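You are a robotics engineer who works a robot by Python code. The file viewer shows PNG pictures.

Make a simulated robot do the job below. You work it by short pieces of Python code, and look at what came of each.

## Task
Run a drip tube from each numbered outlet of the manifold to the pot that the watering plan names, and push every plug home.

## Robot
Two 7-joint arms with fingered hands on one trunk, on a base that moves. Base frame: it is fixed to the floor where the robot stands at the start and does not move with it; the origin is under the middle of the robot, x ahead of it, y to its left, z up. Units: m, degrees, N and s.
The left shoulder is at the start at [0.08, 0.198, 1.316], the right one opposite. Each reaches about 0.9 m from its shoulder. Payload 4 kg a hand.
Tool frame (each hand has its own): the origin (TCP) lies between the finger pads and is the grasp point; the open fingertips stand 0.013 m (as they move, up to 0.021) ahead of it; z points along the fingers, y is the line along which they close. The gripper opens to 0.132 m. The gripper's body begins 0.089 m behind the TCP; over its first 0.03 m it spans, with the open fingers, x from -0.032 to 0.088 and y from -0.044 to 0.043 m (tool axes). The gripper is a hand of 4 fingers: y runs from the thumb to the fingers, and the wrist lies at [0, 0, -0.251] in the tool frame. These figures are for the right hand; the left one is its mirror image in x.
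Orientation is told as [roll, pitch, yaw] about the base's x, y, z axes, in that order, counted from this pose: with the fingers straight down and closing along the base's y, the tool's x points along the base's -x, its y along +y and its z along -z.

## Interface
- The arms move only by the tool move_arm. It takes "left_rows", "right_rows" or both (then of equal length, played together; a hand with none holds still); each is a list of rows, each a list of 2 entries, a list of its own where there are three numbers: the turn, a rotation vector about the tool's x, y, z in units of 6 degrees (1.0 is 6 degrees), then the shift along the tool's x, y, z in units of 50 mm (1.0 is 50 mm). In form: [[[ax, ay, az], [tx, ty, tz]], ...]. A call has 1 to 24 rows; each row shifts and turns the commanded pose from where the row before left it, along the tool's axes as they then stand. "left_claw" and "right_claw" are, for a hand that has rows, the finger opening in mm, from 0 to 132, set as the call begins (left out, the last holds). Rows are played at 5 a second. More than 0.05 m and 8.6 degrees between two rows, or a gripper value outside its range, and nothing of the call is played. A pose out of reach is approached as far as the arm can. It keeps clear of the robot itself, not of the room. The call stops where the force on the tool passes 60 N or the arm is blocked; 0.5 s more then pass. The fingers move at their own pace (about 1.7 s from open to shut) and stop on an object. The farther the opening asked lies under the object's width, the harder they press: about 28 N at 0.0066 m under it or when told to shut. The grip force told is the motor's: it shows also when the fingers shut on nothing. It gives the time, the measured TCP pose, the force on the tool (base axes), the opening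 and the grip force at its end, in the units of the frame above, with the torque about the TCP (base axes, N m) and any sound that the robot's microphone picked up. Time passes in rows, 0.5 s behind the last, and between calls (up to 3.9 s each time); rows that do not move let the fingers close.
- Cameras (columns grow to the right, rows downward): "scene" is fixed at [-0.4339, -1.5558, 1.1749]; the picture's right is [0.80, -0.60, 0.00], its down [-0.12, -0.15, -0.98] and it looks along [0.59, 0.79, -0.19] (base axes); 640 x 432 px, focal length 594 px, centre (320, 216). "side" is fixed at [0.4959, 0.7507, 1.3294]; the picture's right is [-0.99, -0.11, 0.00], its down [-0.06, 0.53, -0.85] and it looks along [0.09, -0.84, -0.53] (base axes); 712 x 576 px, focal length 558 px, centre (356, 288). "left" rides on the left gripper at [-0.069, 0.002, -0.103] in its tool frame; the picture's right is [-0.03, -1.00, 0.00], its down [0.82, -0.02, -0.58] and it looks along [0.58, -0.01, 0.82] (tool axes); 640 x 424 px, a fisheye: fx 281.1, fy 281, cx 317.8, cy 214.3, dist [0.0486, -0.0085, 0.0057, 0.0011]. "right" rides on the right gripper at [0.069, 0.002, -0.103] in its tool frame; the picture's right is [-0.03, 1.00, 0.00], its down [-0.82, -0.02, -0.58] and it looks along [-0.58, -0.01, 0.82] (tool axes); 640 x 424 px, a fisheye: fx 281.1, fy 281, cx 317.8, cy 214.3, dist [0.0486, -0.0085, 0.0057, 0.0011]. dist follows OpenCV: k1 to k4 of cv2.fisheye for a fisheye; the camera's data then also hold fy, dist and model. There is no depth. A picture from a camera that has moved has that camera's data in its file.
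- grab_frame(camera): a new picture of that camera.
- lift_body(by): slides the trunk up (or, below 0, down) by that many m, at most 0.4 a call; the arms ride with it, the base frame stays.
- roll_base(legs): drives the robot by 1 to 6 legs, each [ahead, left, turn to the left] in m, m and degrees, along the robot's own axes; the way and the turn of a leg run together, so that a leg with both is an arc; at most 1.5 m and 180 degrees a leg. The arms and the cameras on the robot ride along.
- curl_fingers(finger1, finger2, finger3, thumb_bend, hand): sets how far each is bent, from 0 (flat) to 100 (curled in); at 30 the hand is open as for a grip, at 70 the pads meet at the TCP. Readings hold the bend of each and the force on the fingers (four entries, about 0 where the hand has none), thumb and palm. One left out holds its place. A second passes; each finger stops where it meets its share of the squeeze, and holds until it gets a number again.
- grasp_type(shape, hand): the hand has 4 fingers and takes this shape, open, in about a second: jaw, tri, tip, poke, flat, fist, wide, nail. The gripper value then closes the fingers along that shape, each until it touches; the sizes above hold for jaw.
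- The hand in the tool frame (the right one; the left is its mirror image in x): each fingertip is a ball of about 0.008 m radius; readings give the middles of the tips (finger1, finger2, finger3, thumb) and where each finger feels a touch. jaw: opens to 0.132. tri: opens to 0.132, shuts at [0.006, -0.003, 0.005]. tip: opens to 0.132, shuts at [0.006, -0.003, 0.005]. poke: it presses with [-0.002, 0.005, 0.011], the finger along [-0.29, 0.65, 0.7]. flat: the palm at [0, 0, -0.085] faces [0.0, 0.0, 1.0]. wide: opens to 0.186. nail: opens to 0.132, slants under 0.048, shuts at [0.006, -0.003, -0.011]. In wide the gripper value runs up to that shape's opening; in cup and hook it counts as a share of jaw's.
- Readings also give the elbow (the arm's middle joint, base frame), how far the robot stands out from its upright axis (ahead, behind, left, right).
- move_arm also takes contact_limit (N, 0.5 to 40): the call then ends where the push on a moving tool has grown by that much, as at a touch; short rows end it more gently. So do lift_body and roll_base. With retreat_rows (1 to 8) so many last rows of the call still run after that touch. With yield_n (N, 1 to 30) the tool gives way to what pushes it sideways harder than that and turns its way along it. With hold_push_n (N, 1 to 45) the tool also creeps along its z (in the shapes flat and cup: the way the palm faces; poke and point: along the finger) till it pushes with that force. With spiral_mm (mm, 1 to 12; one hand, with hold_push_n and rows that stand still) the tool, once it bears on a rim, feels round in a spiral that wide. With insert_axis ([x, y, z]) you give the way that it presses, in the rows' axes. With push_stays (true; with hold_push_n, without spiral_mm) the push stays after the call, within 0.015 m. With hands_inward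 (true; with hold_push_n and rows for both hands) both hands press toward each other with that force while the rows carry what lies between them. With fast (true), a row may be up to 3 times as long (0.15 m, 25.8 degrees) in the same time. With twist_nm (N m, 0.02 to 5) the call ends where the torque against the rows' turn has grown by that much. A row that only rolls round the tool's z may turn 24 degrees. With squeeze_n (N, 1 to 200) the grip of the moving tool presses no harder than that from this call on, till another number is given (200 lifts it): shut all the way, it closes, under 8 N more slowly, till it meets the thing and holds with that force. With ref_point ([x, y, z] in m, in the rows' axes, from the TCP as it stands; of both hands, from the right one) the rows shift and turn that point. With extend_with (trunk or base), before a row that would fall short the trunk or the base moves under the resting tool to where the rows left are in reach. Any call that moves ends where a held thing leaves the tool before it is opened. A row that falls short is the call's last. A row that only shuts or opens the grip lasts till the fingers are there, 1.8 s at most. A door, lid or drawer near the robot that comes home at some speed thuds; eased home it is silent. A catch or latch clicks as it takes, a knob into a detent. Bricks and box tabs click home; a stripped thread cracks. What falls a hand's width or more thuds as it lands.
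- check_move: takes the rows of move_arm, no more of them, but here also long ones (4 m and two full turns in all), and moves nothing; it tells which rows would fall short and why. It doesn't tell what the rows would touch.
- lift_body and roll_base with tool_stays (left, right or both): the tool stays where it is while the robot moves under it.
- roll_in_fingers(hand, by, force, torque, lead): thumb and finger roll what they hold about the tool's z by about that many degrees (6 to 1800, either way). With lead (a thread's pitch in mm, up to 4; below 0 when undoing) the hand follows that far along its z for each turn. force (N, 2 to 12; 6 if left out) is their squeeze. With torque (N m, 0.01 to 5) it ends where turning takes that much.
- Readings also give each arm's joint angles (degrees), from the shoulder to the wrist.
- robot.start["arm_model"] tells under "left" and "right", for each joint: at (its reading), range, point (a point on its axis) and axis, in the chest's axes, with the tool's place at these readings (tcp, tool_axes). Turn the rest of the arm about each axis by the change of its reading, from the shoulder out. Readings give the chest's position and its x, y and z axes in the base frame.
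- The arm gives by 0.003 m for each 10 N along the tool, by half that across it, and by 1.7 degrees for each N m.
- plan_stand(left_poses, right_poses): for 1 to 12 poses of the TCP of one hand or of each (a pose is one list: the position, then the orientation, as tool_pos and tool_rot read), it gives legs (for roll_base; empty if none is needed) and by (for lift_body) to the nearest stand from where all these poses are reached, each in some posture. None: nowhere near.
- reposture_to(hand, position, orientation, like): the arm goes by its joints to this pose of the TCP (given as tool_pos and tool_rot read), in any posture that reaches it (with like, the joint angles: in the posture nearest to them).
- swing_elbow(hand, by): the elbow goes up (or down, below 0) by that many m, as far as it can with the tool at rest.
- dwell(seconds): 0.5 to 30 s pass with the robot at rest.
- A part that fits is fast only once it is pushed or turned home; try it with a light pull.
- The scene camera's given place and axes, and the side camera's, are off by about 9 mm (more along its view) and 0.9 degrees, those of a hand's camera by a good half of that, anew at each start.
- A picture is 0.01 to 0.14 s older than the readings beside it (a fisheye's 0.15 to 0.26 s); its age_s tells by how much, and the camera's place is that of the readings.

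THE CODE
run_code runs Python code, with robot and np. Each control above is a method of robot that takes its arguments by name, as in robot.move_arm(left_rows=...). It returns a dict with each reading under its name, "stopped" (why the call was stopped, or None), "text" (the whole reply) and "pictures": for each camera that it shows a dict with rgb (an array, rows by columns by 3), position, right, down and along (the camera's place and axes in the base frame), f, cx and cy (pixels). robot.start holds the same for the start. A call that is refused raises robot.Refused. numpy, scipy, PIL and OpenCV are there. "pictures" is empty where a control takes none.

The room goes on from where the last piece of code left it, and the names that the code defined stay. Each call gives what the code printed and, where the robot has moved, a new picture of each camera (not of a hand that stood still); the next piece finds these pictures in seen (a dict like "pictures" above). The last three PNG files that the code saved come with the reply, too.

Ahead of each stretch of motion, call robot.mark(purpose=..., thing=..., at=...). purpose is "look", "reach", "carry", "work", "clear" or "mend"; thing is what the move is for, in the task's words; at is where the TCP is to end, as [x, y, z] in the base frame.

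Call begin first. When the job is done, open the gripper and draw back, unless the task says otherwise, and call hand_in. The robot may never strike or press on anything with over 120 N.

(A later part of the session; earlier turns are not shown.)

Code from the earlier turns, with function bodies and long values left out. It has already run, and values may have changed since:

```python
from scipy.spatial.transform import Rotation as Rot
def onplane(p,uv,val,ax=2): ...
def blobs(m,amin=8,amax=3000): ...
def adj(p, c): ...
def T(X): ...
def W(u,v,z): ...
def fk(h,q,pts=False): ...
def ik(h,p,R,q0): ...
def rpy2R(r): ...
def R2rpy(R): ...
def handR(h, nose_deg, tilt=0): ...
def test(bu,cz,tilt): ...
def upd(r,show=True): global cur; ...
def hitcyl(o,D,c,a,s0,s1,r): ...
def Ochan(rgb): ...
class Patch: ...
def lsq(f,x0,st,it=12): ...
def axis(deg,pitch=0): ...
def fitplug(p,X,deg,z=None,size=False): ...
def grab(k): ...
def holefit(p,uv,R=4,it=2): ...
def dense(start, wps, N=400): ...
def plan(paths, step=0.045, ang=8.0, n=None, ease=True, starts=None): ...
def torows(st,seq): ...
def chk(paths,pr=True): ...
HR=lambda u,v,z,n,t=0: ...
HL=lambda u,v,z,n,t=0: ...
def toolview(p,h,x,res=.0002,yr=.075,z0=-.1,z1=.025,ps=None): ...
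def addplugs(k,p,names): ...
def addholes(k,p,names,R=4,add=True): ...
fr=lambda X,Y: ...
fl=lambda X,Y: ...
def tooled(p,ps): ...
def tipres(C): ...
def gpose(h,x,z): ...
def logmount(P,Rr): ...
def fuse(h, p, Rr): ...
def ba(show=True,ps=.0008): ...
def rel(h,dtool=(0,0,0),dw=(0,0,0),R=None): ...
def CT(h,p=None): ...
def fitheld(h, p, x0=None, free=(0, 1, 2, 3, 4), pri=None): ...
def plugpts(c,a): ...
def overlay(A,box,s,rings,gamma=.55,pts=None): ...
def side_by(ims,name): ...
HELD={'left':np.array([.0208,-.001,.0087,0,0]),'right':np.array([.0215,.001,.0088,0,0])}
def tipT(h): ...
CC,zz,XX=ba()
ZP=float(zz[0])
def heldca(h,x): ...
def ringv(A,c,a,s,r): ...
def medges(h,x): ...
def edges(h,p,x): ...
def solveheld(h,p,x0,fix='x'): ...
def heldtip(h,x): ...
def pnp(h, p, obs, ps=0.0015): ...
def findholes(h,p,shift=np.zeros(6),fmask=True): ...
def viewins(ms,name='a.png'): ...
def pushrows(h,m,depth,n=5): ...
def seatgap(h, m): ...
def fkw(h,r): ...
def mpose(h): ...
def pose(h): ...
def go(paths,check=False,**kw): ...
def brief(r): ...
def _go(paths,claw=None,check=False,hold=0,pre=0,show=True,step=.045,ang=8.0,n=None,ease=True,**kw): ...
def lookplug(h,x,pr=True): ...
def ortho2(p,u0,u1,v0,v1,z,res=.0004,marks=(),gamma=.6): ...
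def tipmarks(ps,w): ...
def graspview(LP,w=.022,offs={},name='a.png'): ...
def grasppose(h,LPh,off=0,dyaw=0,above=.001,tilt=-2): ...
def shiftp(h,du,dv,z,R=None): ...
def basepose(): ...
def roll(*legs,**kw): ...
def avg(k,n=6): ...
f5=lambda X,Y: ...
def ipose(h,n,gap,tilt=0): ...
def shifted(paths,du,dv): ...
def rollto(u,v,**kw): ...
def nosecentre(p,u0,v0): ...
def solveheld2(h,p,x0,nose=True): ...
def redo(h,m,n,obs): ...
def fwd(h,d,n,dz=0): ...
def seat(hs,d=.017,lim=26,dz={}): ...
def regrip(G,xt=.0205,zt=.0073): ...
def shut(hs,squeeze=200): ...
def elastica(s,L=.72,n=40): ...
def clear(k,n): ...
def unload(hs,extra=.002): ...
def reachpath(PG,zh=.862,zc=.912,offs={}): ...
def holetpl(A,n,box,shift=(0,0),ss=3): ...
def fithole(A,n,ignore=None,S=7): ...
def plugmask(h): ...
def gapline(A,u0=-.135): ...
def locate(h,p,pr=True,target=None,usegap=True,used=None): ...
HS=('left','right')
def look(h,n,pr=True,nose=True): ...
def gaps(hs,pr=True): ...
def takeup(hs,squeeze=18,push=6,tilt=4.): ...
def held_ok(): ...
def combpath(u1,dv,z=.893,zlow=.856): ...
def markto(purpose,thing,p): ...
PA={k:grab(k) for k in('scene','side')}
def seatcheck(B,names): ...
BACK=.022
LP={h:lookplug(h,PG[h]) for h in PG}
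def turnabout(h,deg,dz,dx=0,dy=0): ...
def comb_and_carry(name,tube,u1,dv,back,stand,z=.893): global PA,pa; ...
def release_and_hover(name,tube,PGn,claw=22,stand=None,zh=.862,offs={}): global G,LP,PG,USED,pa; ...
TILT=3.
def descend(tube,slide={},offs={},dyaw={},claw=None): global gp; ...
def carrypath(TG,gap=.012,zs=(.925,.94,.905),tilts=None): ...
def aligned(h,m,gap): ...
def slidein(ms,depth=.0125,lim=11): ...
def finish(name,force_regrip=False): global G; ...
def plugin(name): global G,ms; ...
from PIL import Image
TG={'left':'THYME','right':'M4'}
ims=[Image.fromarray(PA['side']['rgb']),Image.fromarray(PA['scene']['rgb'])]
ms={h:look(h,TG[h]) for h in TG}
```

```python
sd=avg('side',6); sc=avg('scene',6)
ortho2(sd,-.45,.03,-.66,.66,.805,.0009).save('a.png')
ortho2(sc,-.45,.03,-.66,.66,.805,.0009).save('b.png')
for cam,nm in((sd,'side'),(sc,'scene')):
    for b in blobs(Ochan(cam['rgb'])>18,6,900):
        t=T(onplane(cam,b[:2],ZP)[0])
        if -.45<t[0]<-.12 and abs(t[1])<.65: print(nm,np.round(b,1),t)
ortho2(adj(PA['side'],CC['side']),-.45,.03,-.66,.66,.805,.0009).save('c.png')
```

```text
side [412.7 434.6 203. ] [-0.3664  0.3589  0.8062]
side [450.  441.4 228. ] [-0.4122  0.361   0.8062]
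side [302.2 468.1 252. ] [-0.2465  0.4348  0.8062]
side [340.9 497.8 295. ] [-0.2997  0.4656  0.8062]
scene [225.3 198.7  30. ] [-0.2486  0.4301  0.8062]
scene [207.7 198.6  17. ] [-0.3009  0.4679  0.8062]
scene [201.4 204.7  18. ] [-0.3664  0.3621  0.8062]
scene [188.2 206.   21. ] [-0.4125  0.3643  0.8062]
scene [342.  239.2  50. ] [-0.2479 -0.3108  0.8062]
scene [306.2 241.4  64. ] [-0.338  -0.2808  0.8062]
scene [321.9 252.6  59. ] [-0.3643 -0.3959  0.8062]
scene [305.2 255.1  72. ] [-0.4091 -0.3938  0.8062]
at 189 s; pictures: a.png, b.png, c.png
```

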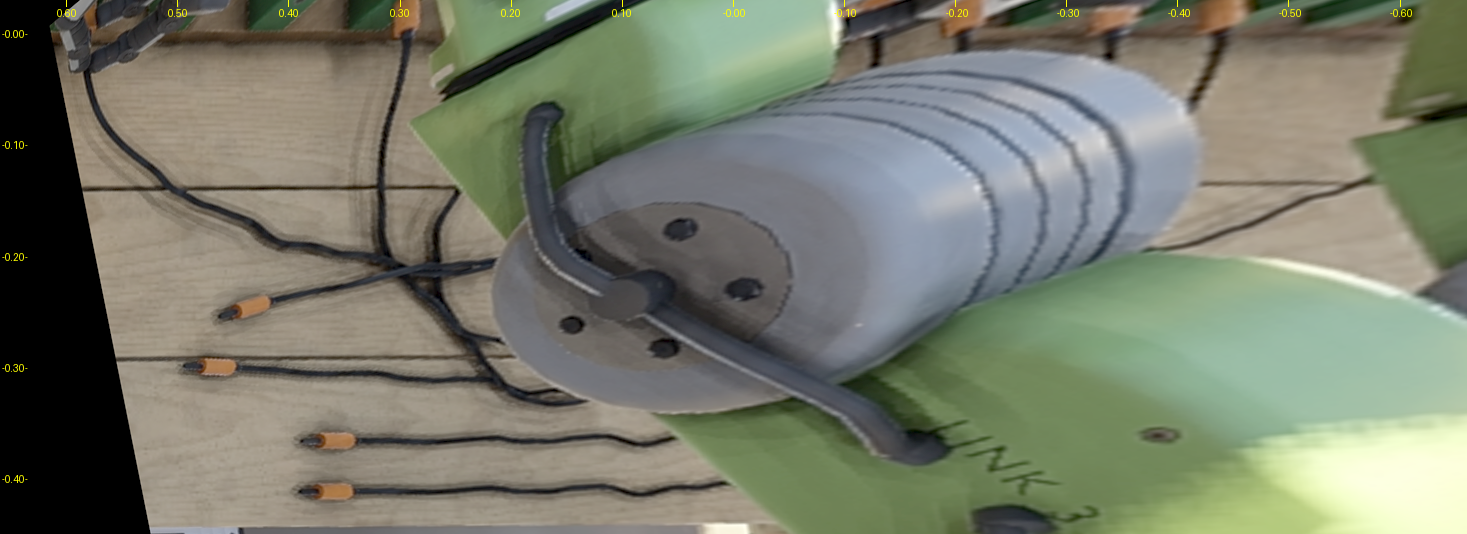

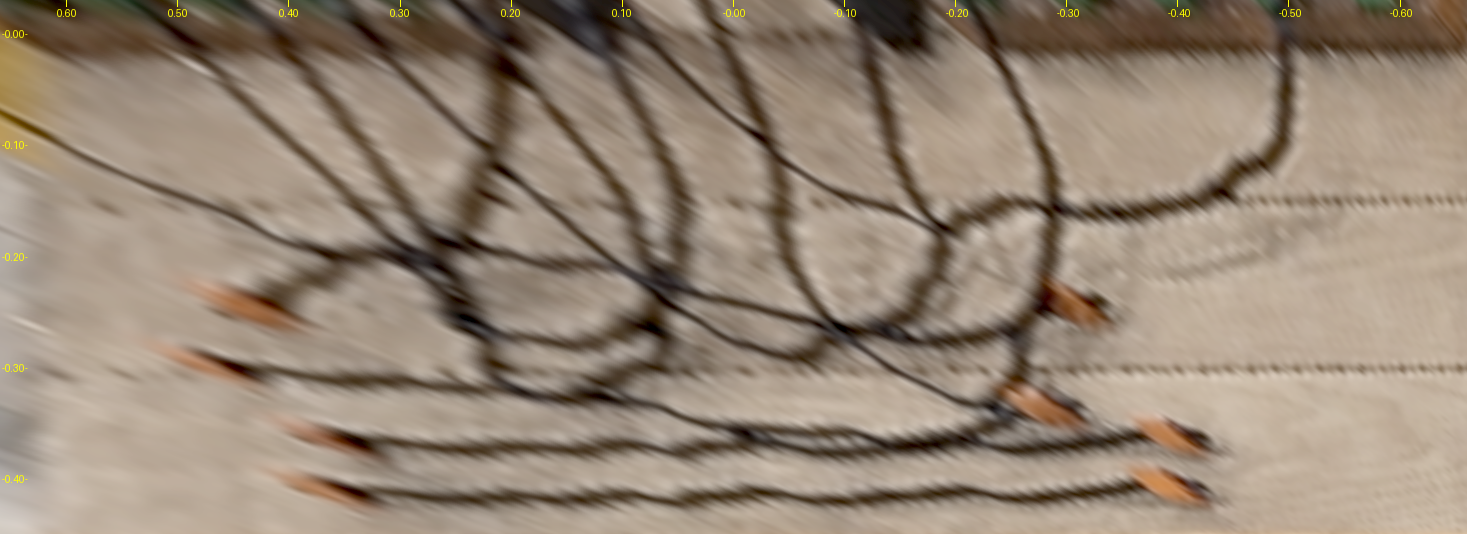

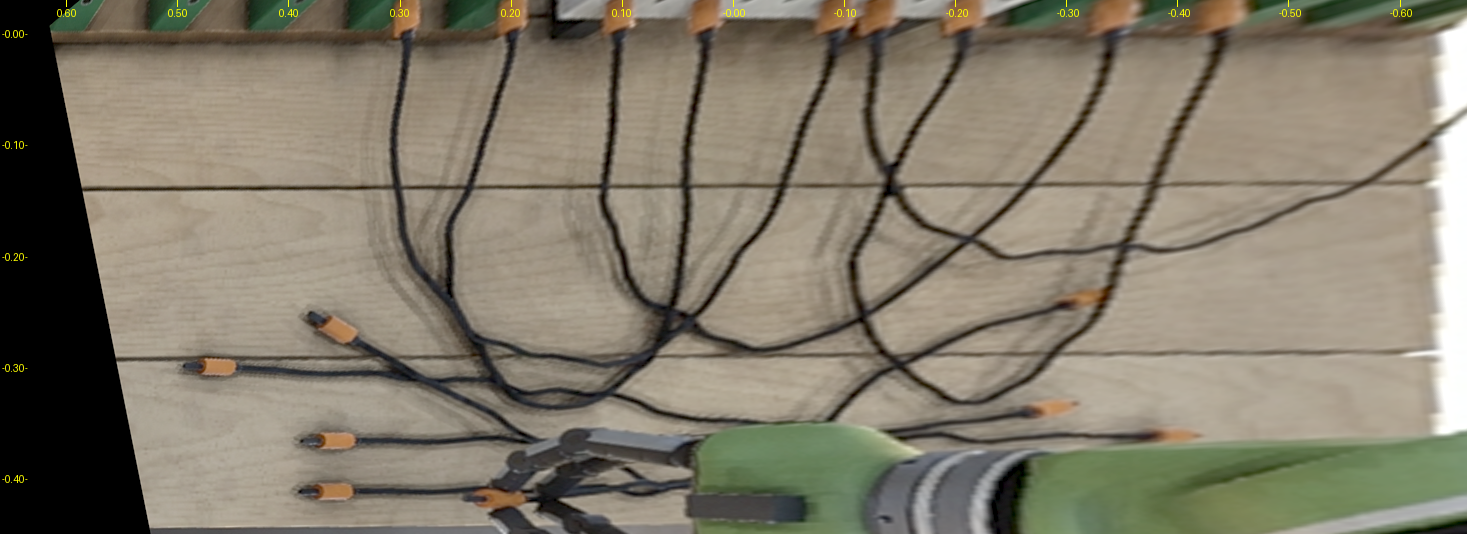

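```python
sd=avg('side',12)
a=Image.fromarray(sd['rgb']).crop((230,330,430,520)).resize((1200,1140),Image.BICUBIC); a=Image.fromarray((255*(np.asarray(a)/255.)**.6).astype(np.uint8)); a.save('a.png')
a=Image.fromarray(sc['rgb']).crop((200,175,420,265)).resize((1540,630),Image.BICUBIC); a=Image.fromarray((255*(np.asarray(a)/255.)**.7).astype(np.uint8)); a.save('b.png')
print(fitplug(sd,W(-.2465,.435,ZP),105))
print(fitplug(sc,W(-.248,-.315,ZP),-72), fitplug(sc,W(-.338,-.281,ZP),-80), fitplug(sc,W(-.364,-.396,ZP),-90))
```

```text
(array([ -0.2466,   0.4362, 106.5291]), 0.0269478217388355)
(array([ -0.2481,  -0.3121, -68.3887]), 0.08584806785447867) (array([ -0.3384,  -0.2833, -80.2464]), 0.3536678749924557) (array([ -0.3646,  -0.3987, -88.533 ]), 0.3573389648808344)
at 189 s; pictures: a.png, b.png
```

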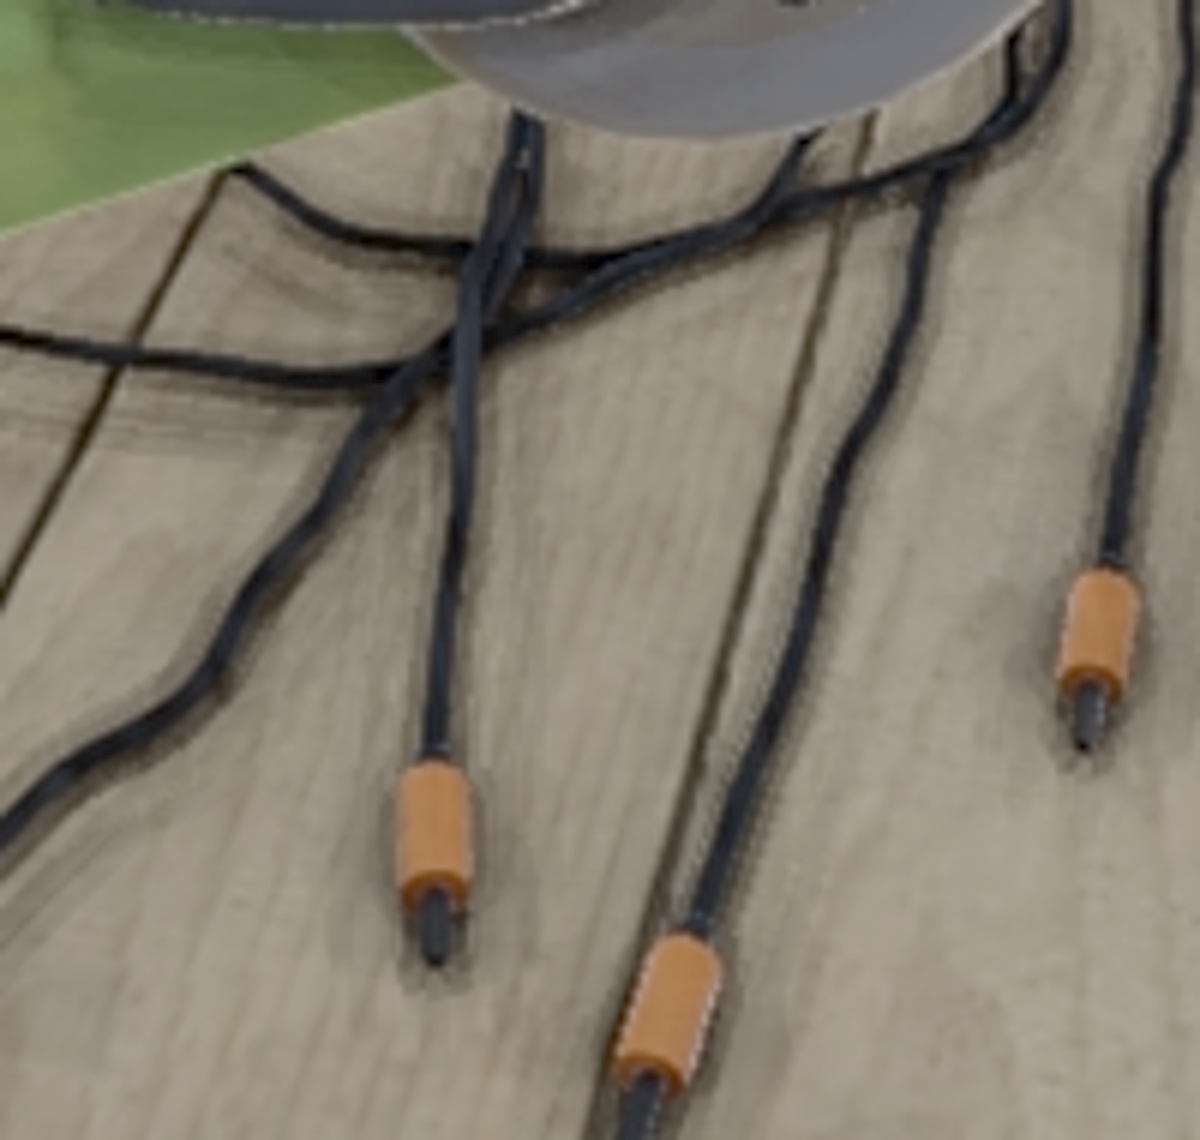

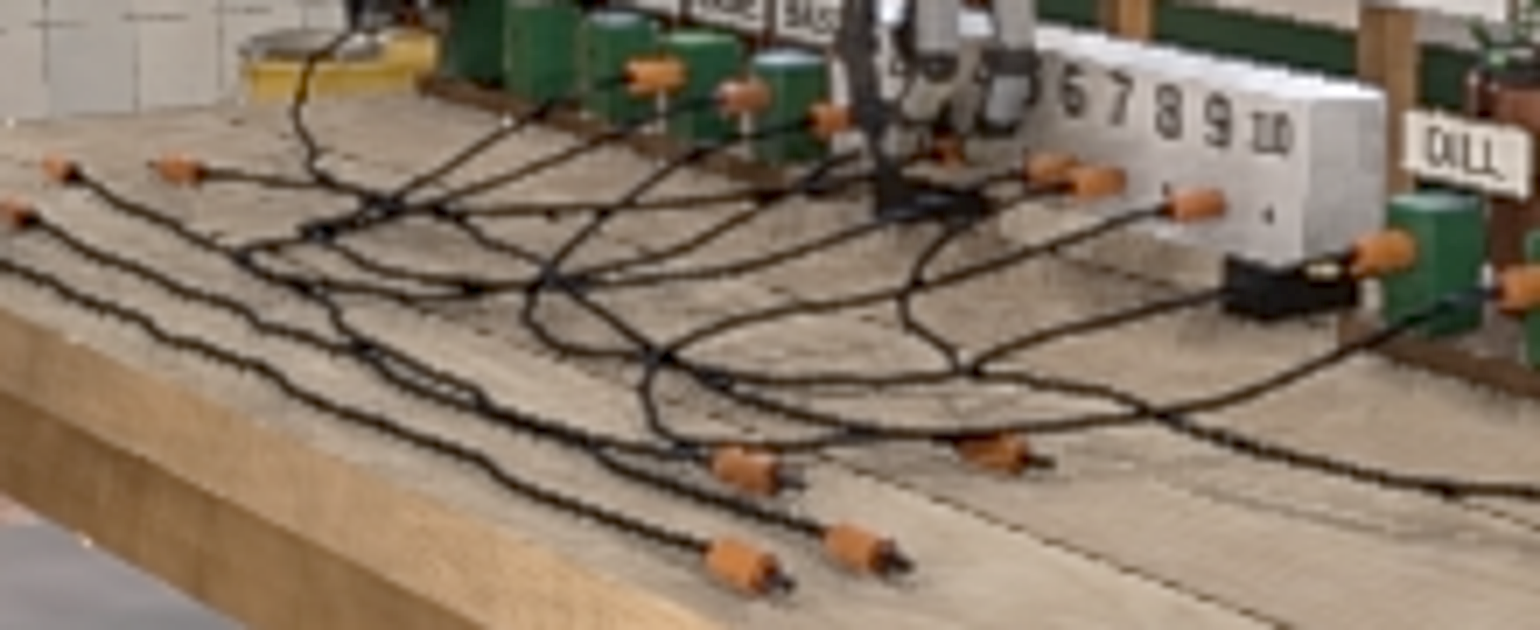

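```python
R00=np.diag([-1.,1,-1])
def p6(P): return [float(x) for x in P[0]]+[float(x) for x in Rot.from_matrix(P[1]@R00.T).as_euler('xyz',degrees=True)]
print(p6(mpose('left')))
L=[gpose('left',(-.2466,.436,106.5),.815),(W(-.14,.42,.893),handR('left',85)),(W(-.034,.428,.857),handR('left',0))]
R_=[gpose('right',(-.248,-.312,-68),.815),(gpose('right',(-.248,-.312,-68),.83)[0]+.05*axis(-68),handR('right',-68)),(W(-.42,-.235,.893),handR('right',-100)),(W(-.034,-.087,.857),handR('right',0))]
try:
    r=robot.plan_stand(left_poses=[p6(p) for p in L],right_poses=[p6(p) for p in R_]); print(r['text'])
except Exception as e: print(e)
# test a candidate stand by shifting the poses
(bu,bv),a=basepose()
for st in[(-.675,.22),(-.69,.22),(-.70,.2)]:
    d=W(bu,bv,0)-W(st[0],st[1],0)
    r=robot.plan_stand(left_poses=[p6((p+d,R)) for p,R in L],right_poses=[p6((p+d,R)) for p,R in R_]); print(st,r['text'])
```

```text
[0.8337, 0.4737, 0.8573, 0.09999999999999377, -2.5999999999999908, 175.2]
legs: [[0.075, 0.0, 0.0]]
by: 0.0
(-0.675, 0.22) legs: [[0.075, 0.0, 0.0]]
by: -0.1
(-0.69, 0.22) legs: [[0.15, 0.0, 0.0]]
by: 0.0
(-0.7, 0.2) legs: [[0.15, 0.0, 0.0]]
by: 0.0
at 189 s; pictures: scene, side
```

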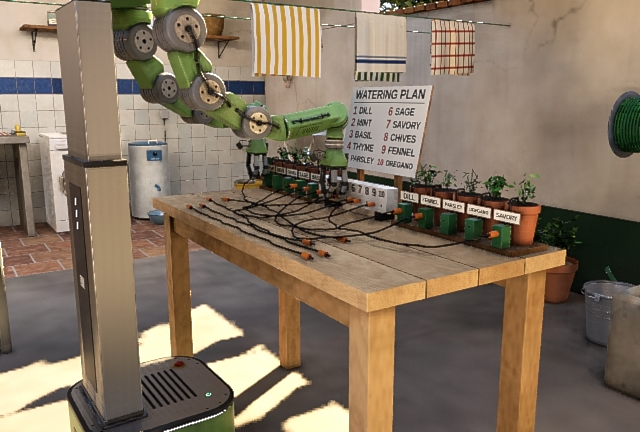

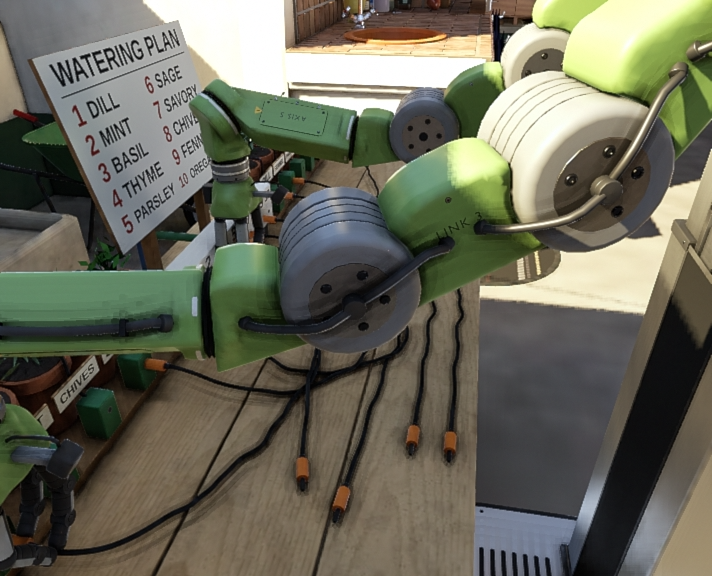

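```python
def virt(paths,st):
    (bu,bv),a=basepose(); d=W(bu,bv,0)-W(st[0],st[1],0); out={}
    for h in paths:
        seq=[shiftp(h,-.035,0,.912)]+[(p+d,R) for p,R in paths[h]]
        out[h+'_rows']=torows(pose(h),seq)
    r=robot.check_move(**out); print(st,' / '.join(l for l in r['text'].split('\n') if 'fingertips' not in l)[:700])
Lp=[L[0],L[0],L[1],(W(-.1,.425,.92),handR('left',40)),L[2]]
Rp=[R_[1],R_[0],R_[2],(W(-.25,-.17,.93),handR('right',-45)),R_[3]]
for st in[(-.615,.2255),(-.645,.22),(-.66,.22),(-.675,.22),(-.69,.22)]: virt({'left':Lp,'right':Rp},st)
```

```text
(-0.615, 0.2255) every row is in reach
(-0.645, 0.22) every row is in reach
(-0.66, 0.22) every row is in reach
(-0.675, 0.22) every row is in reach
(-0.69, 0.22) every row is in reach
at 189 s; pictures: scene, side
```

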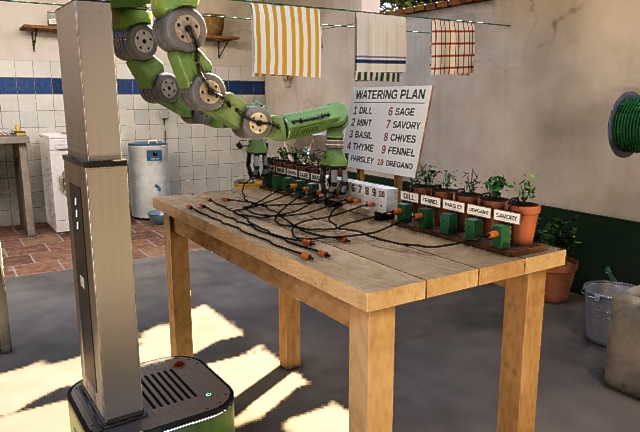

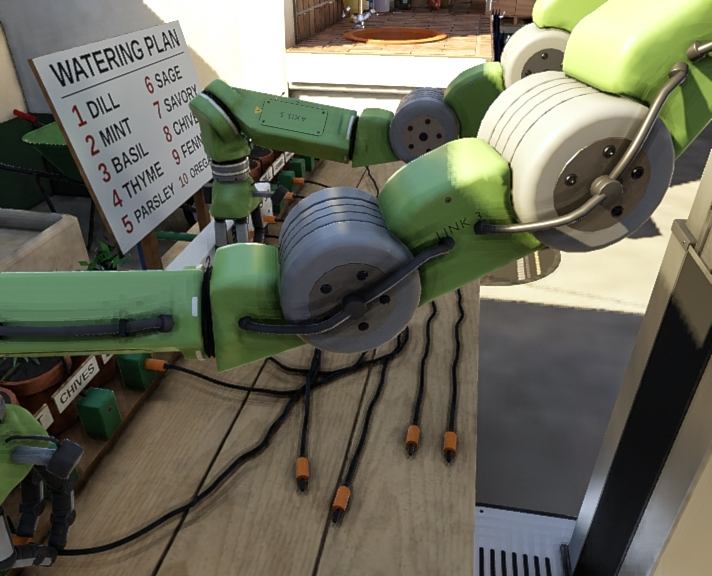

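```python
release_and_hover('outlet 4 and the THYME socket','seventh drip tube',{'left':np.r_[-.2466,.436,106.5],'right':np.r_[-.248,-.312,-70]},claw=18,offs={'right':.025*axis(-70)})
sd=avg('side',4); ortho2(sd,-.45,.03,-.66,.66,.805,.0009).save('b.png')
```

```text
t 189.3 stopped None heard None | left [-0.0387  0.6044  0.8581] F [-1.3 -0.2 -0.8] g 17.9 ff [0.0, 15.4, 15.8, 0.1] | right [-0.037   0.0561  0.8577] F [ 3.7  2.7 -0.5] g 27.6 ff [0.0, 23.5, 23.8, 0.0]
   left ['CHIVES'] gap mm [-0.7 -0.4] plug [0.0224 0.0006 0.0093 0.1478 2.2203]
   right ['M10', 'M8'] gap mm [0.7 0.7] plug [0.0204 0.0007 0.009  0.0996 1.683 ]
16 rows: every row is in reach
t 196.6 stopped None heard None | left [-0.2435  0.4156  0.8608] F [-0.4 -1.2  0. ] g 0.0 ff [0.0, 0.0, 0.0, 0.1] | right [-0.2479 -0.316   0.8641] F [-0.4 -0.9  0.6] g 0.0 ff [0.0, 0.0, 0.0, 0.0]
   err {'left': array([-3.2,  0.7, -1.2]), 'right': array([-0.9, -1.2,  2.1])}
   left plug [ -0.2435   0.4376 106.8204] 0.023 in tool [0.0211 0.0067 0.0539] tool z 0.8602
   right plug [ -0.245   -0.3049 -78.5145] 0.342 in tool [0.0089 0.0068 0.0574] tool z 0.8636
at 197 s; pictures: scene, right, left, side, a.png, b.png
```

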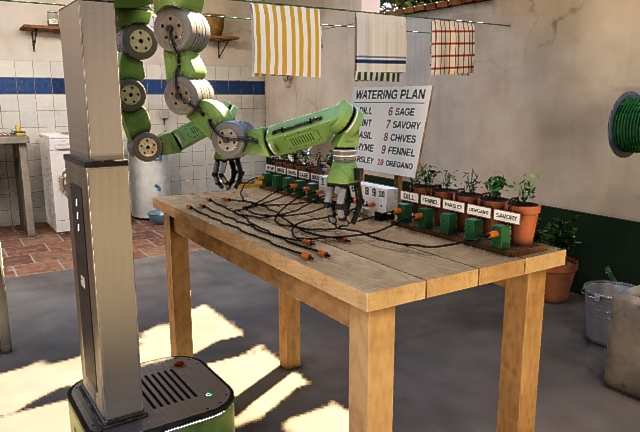

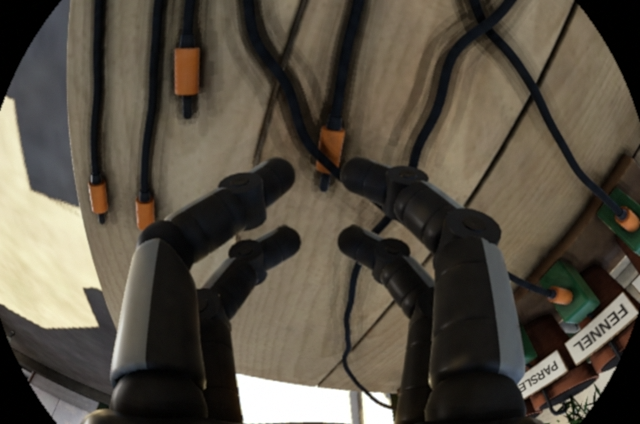

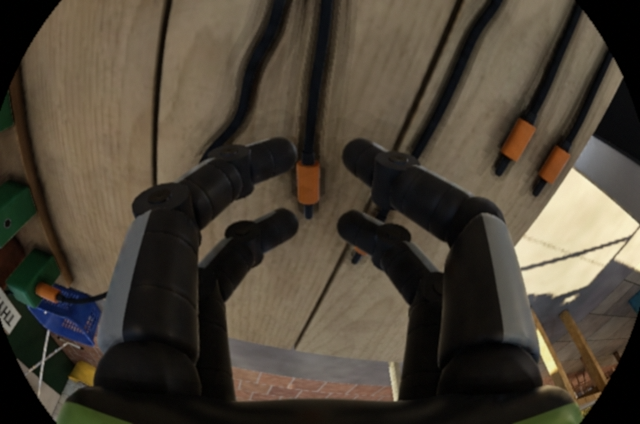

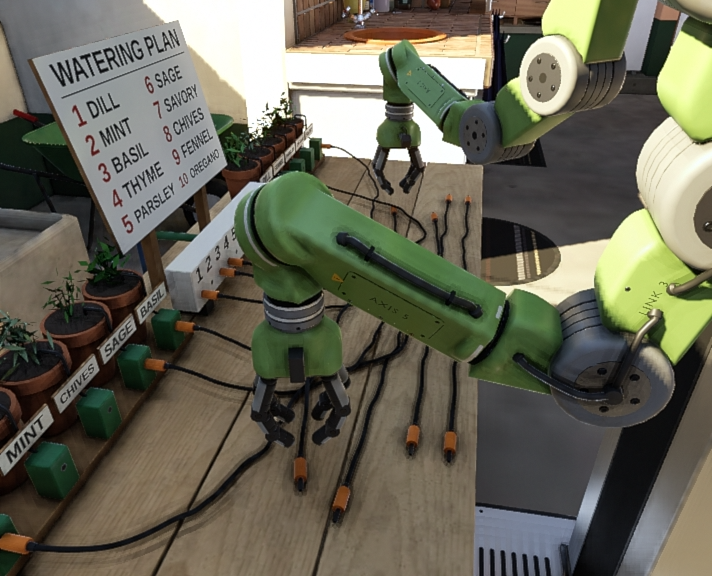

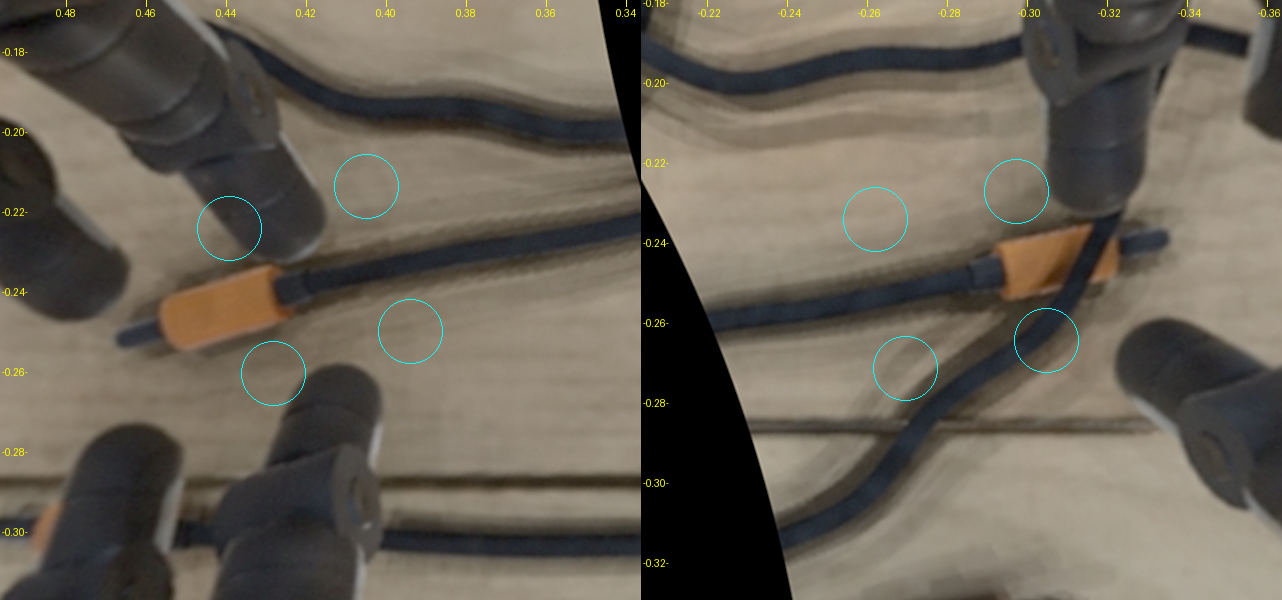

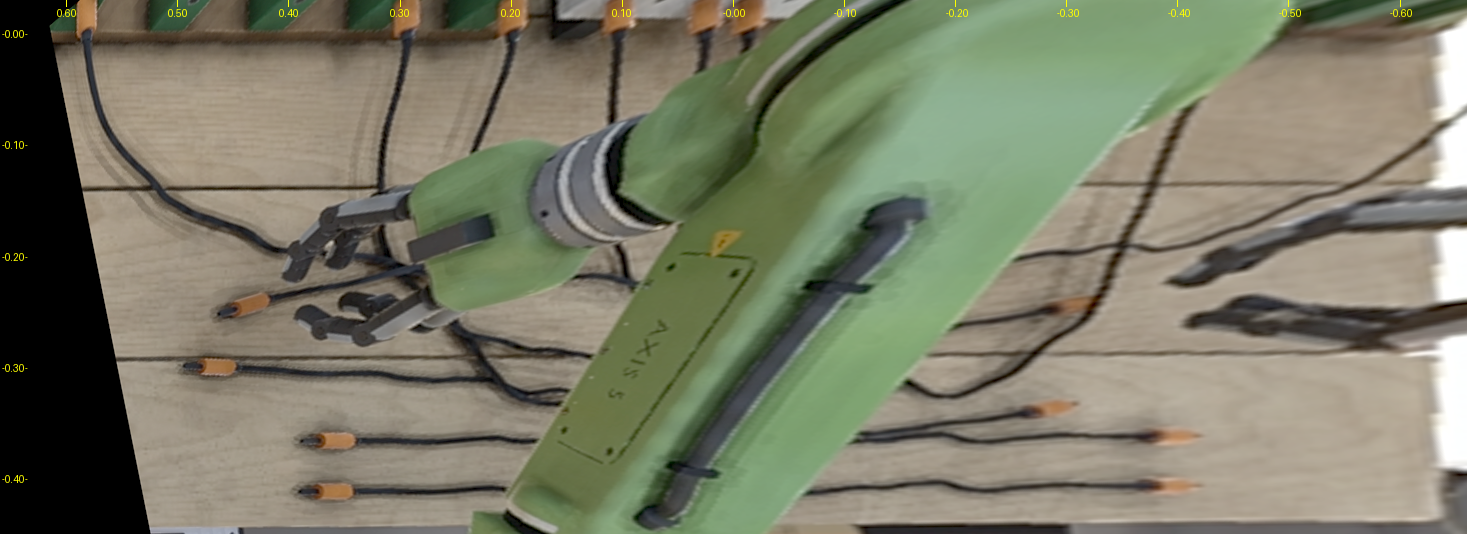

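```python
x=np.r_[-.2450,-.3068,-78.5]; tp=LP['right'][2]['tool']; LP['right']=(x,tp[1].T@(W(x[0],x[1],ZP)-tp[0]),LP['right'][2])
TG={'left':'CHIVES','right':'M8'}
r=descend('seventh drip tube',slide={'right':.076},claw={'left':22,'right':22})
for h in HS:
    p=grab(h); print(h,solveheld(h,p,[BACK,0,.0085,0,TILT],fix='z'))
```

```text
t 199.1 stopped None heard None | left [-0.2368  0.4167  0.8188] F [-0.2  0.7  0.5] g 0.1 ff [0.0, 0.0, 0.1, 0.1] | right [-0.2508 -0.286   0.8181] F [ 0.5 -0.9  0. ] g 0.0 ff [0.1, 0.0, 0.0, 0.0]
   err {'left': array([-3.1,  0.2, -0.1]), 'right': array([-3. , -1. ,  2.6])}
left (array([ 0.0195,  0.0005,  0.0085, -0.382 ,  3.    ]), array([-0.92,  1.15,  0.01, -0.01,  2.37]))
right (array([ 0.0177,  0.0015,  0.0085, -0.7343,  3.    ]), array([-0.71,  0.91,  0.  , -0.  ,  1.71]))
at 199 s; pictures: scene, right, left, side
```

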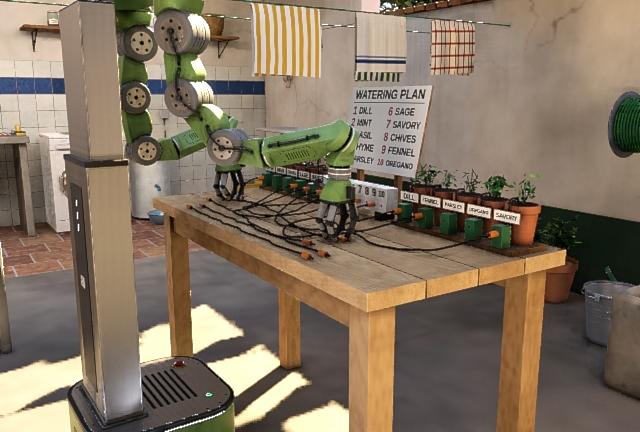

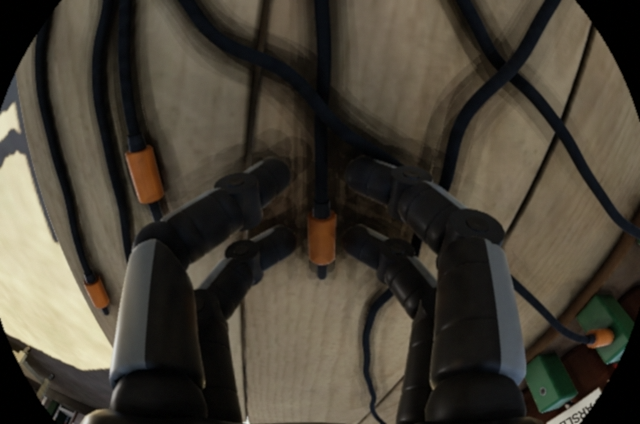

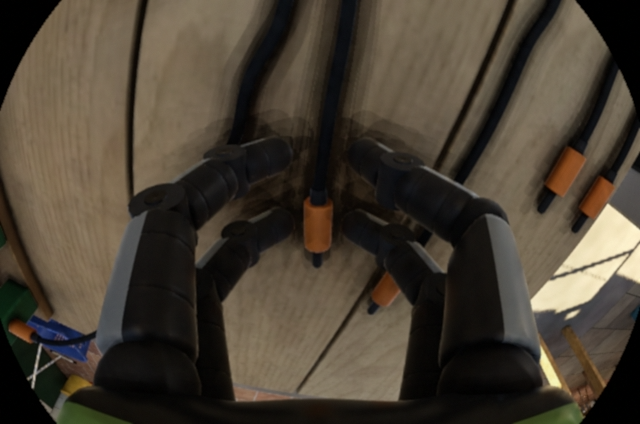

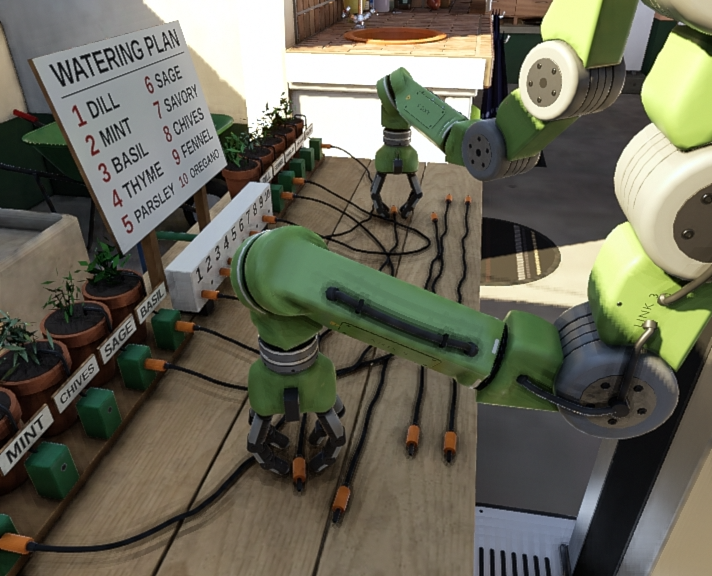

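```python
takeup(HS,tilt=TILT)
assert all(.017<HELD[h][0]<.0265 for h in HS)
pa={'left':[shiftp('left',0,-.001,.837),(W(-.212,.413,.875),handR('left',97)),(W(-.15,.408,.895),handR('left',72))],
    'right':[shiftp('right',-.001,.001,.837),(W(-.305,-.28,.866),handR('right',-90)),(W(-.42,-.238,.89),handR('right',-104))]}
for i in range(3): print(np.linalg.norm(pa['left'][i][0]-pa['right'][i][0]))
r=go(pa,check=True,step=.03); assert r['ok']
markto('carry','seventh drip tube, out from under the FENNEL loop',pa['right'][-1][0])
r=go(pa,step=.03); print(held_ok())
sd=avg('side',4); ortho2(sd,-.45,.03,-.66,.66,.805,.0009).save('b.png')
sc=avg('scene',6); a=Image.fromarray(sc['rgb']).crop((200,165,420,265)).resize((1540,700),Image.BICUBIC); a=Image.fromarray((255*(np.asarray(a)/255.)**.7).astype(np.uint8)); a.save('a.png')
```

```text
t 199.9 stopped None heard None | left [-0.2373  0.4178  0.8144] F [-0.7 -0.5  8. ] g 0.2 ff [0.0, 3.9, 4.2, 0.0] | right [-0.2503 -0.2851  0.8147] F [ 0.8 -0.1  5.3] g 0.2 ff [0.0, 2.6, 2.6, 0.1]
   left open [ 0.0213  0.0007  0.0085 -1.0284  3.    ] [-0.46  0.58  0.   -0.    1.43]
   right open [ 0.0187  0.0012  0.0085 -0.6902  3.    ] [-0.39  0.5   0.   -0.    0.95]
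t 201.6 stopped None heard None | left [-0.2372  0.418   0.8139] F [0.3 0.3 7.2] g 18.1 ff [0.2, 14.9, 14.4, 0.0] | right [-0.25   -0.2853  0.8149] F [ 1.  -0.6  4.7] g 18.0 ff [3.1, 2.5, 2.7, 0.1]
   left shut [ 0.0213  0.0005  0.0086 -1.5155  0.9785] [0.   0.   0.   0.   0.15] [None, [0.019, 0.0071, 0.0067], [0.0191, -0.0067, 0.0059], [-0.0142, -0.0104, 0.0158]]
   right shut [ 0.0187 -0.      0.0089  0.2338  7.5796] [0.   0.   0.   0.   0.67] [[0.0145, 0.0067, 0.016], [-0.0188, 0.007, 0.0058], [-0.0189, -0.0074, 0.0062], None]
0.7013382848922077
0.6992703339910825
0.7001721216958012
9 rows: every row is in reach
t 204.6 stopped None heard None | left [-0.1501  0.4076  0.893 ] F [ 0.1 -0.8 -0.7] g 17.9 ff [0.0, 16.4, 16.7, 0.1] | right [-0.4196 -0.2411  0.8886] F [0.8 0.9 0.1] g 18.2 ff [0.0, 15.4, 15.5, 0.1]
   err {'left': array([-0.1, -0.4, -2. ]), 'right': array([ 0.4, -3.1, -1.4])}
   left held [ 0.0213  0.0001  0.0083 -1.0502 -1.267 ]
   right held [0.0187 0.0002 0.0082 0.8659 5.1829]
True
at 205 s; pictures: scene, right, left, side, b.png, a.png
```

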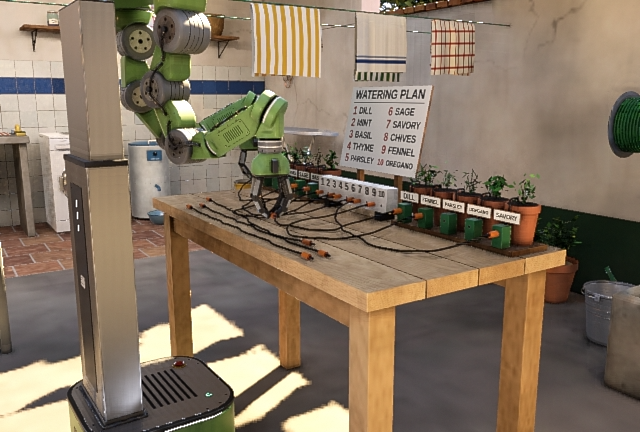

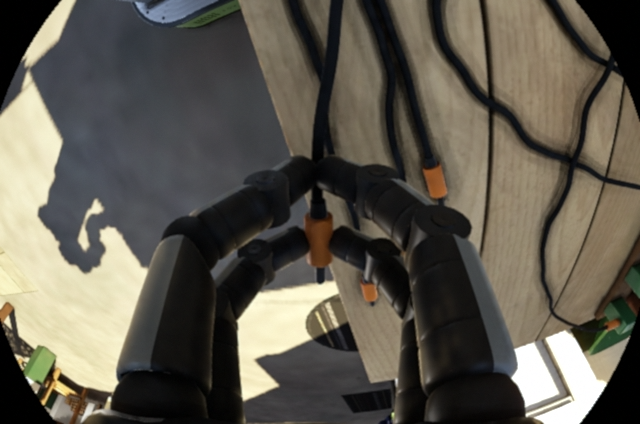

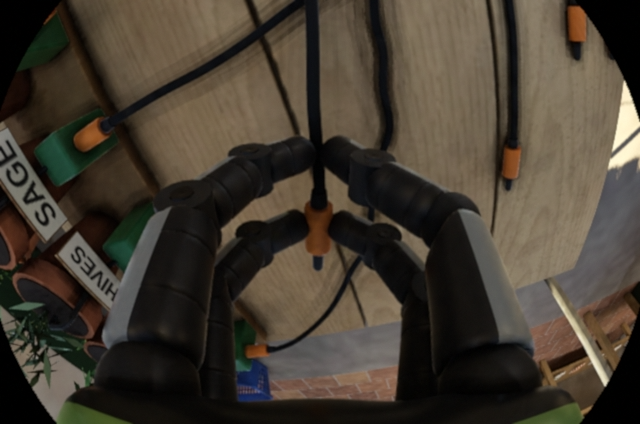

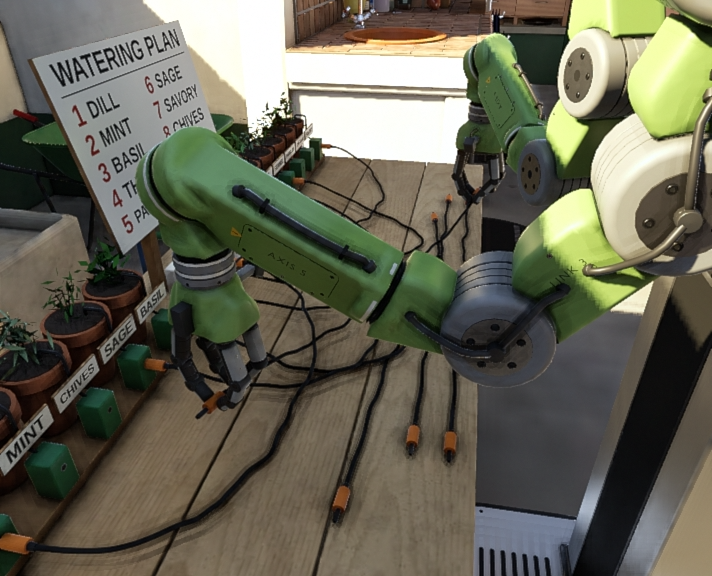

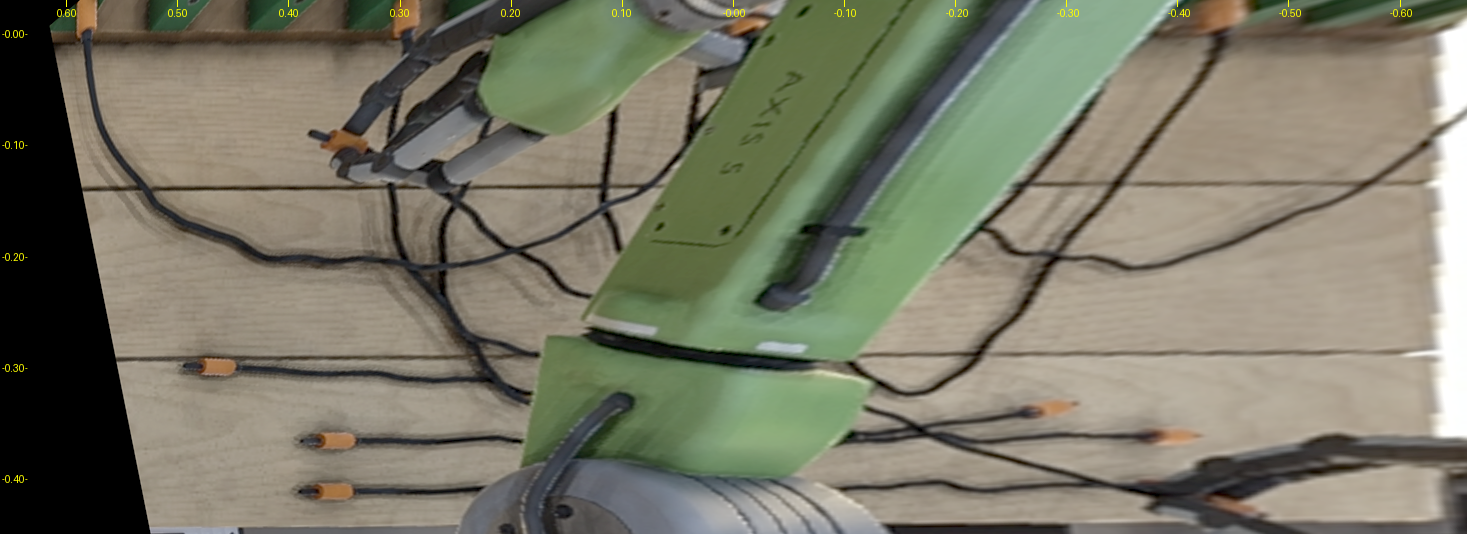

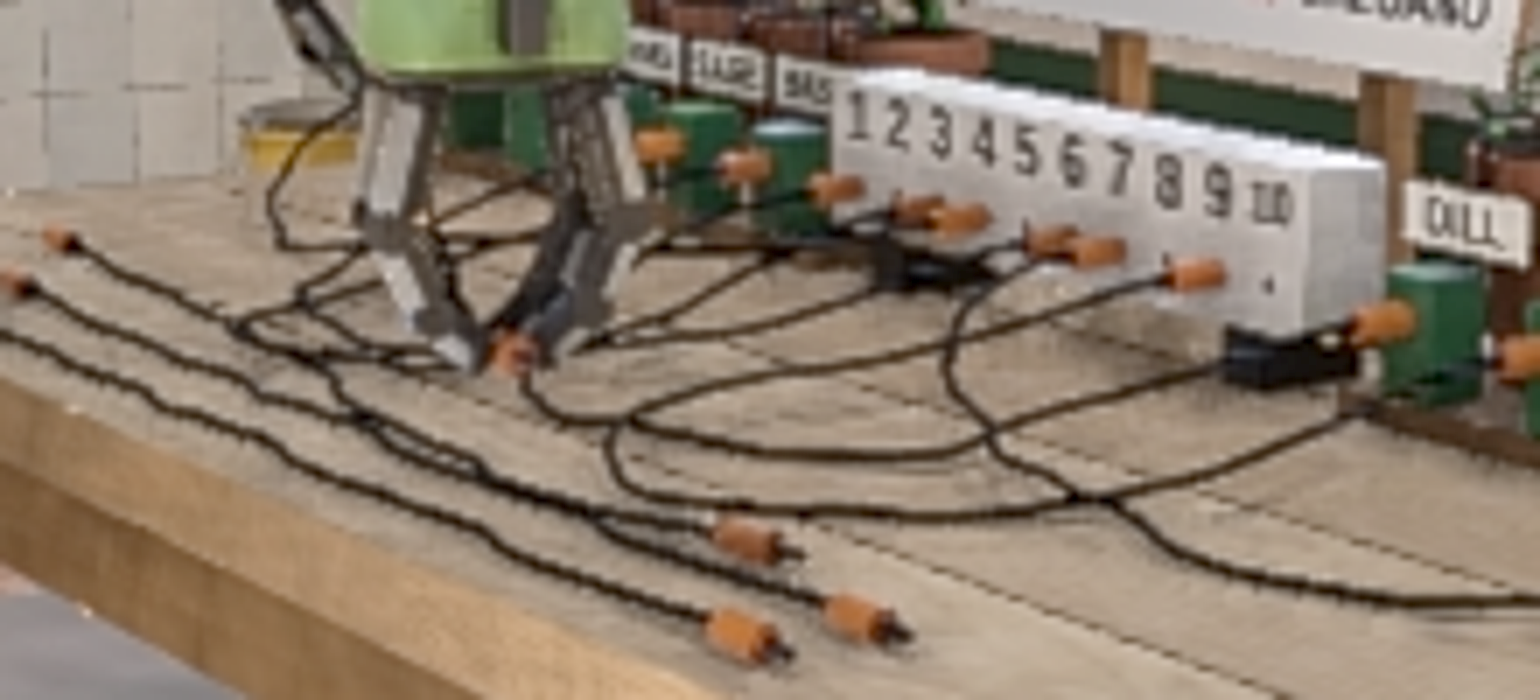

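```python
e=carrypath(TG)
pa={'left':[(W(u,v,z),handR('left',a)) for u,v,z,a in[(-.148,.411,.905,70),(-.14,.416,.92,58),(-.11,.423,.925,31),(-.08,.427,.90,6)]]+[e['left'][-1]],
    'right':[(W(u,v,z),handR('right',a)) for u,v,z,a in[(-.33,-.257,.912,-95),(-.22,-.245,.93,-70),(-.14,-.16,.935,-34),(-.082,-.094,.905,-7)]]+[e['right'][-1]]}
r=go(pa,check=True,step=.04); assert r['ok']
markto('carry','seventh drip tube, to outlet 8 and CHIVES',pa['right'][-1][0])
r=go(pa,step=.04,hold=2); assert not r['stopped']
ms={h:look(h,TG[h]) for h in TG}; viewins(ms)
```

```text
17 rows: every row is in reach
t 209.2 stopped None heard None | left [-0.0663  0.4247  0.8551] F [ 0.1  0.6 -0.7] g 18.3 ff [0.0, 16.3, 16.8, 0.0] | right [-0.0612 -0.0892  0.8548] F [0.5 0.1 0.2] g 17.5 ff [0.1, 15.3, 15.5, 0.1]
   err {'left': array([ 1.6, -2.8, -1.9]), 'right': array([ 1.7, -0.9, -0.4])}
   left ['CHIVES'] maxres 0.02 gap pts 15 gapres -0.2 tool [-0.0661  0.4246  0.8545]
   left held [ 0.0213  0.0001  0.0084 -0.5028 -0.8564] res [0.44 0.3 ] hole-tip uvz mm [10.3  3.1  2.4] angle [-0.   0.8  0.6]
   right ['M2', 'M8'] maxres 0.26 gap pts 18 gapres -0.3 tool [-0.0618 -0.0896  0.853 ]
   right held [ 0.0187 -0.0002  0.0081  0.5144  2.6037] res [-1.21  1.3 ] hole-tip uvz mm [10.8  1.9  3.4] angle [-0.   0.8  0.4]
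at 209 s; pictures: scene, right, left, side, a.png
```

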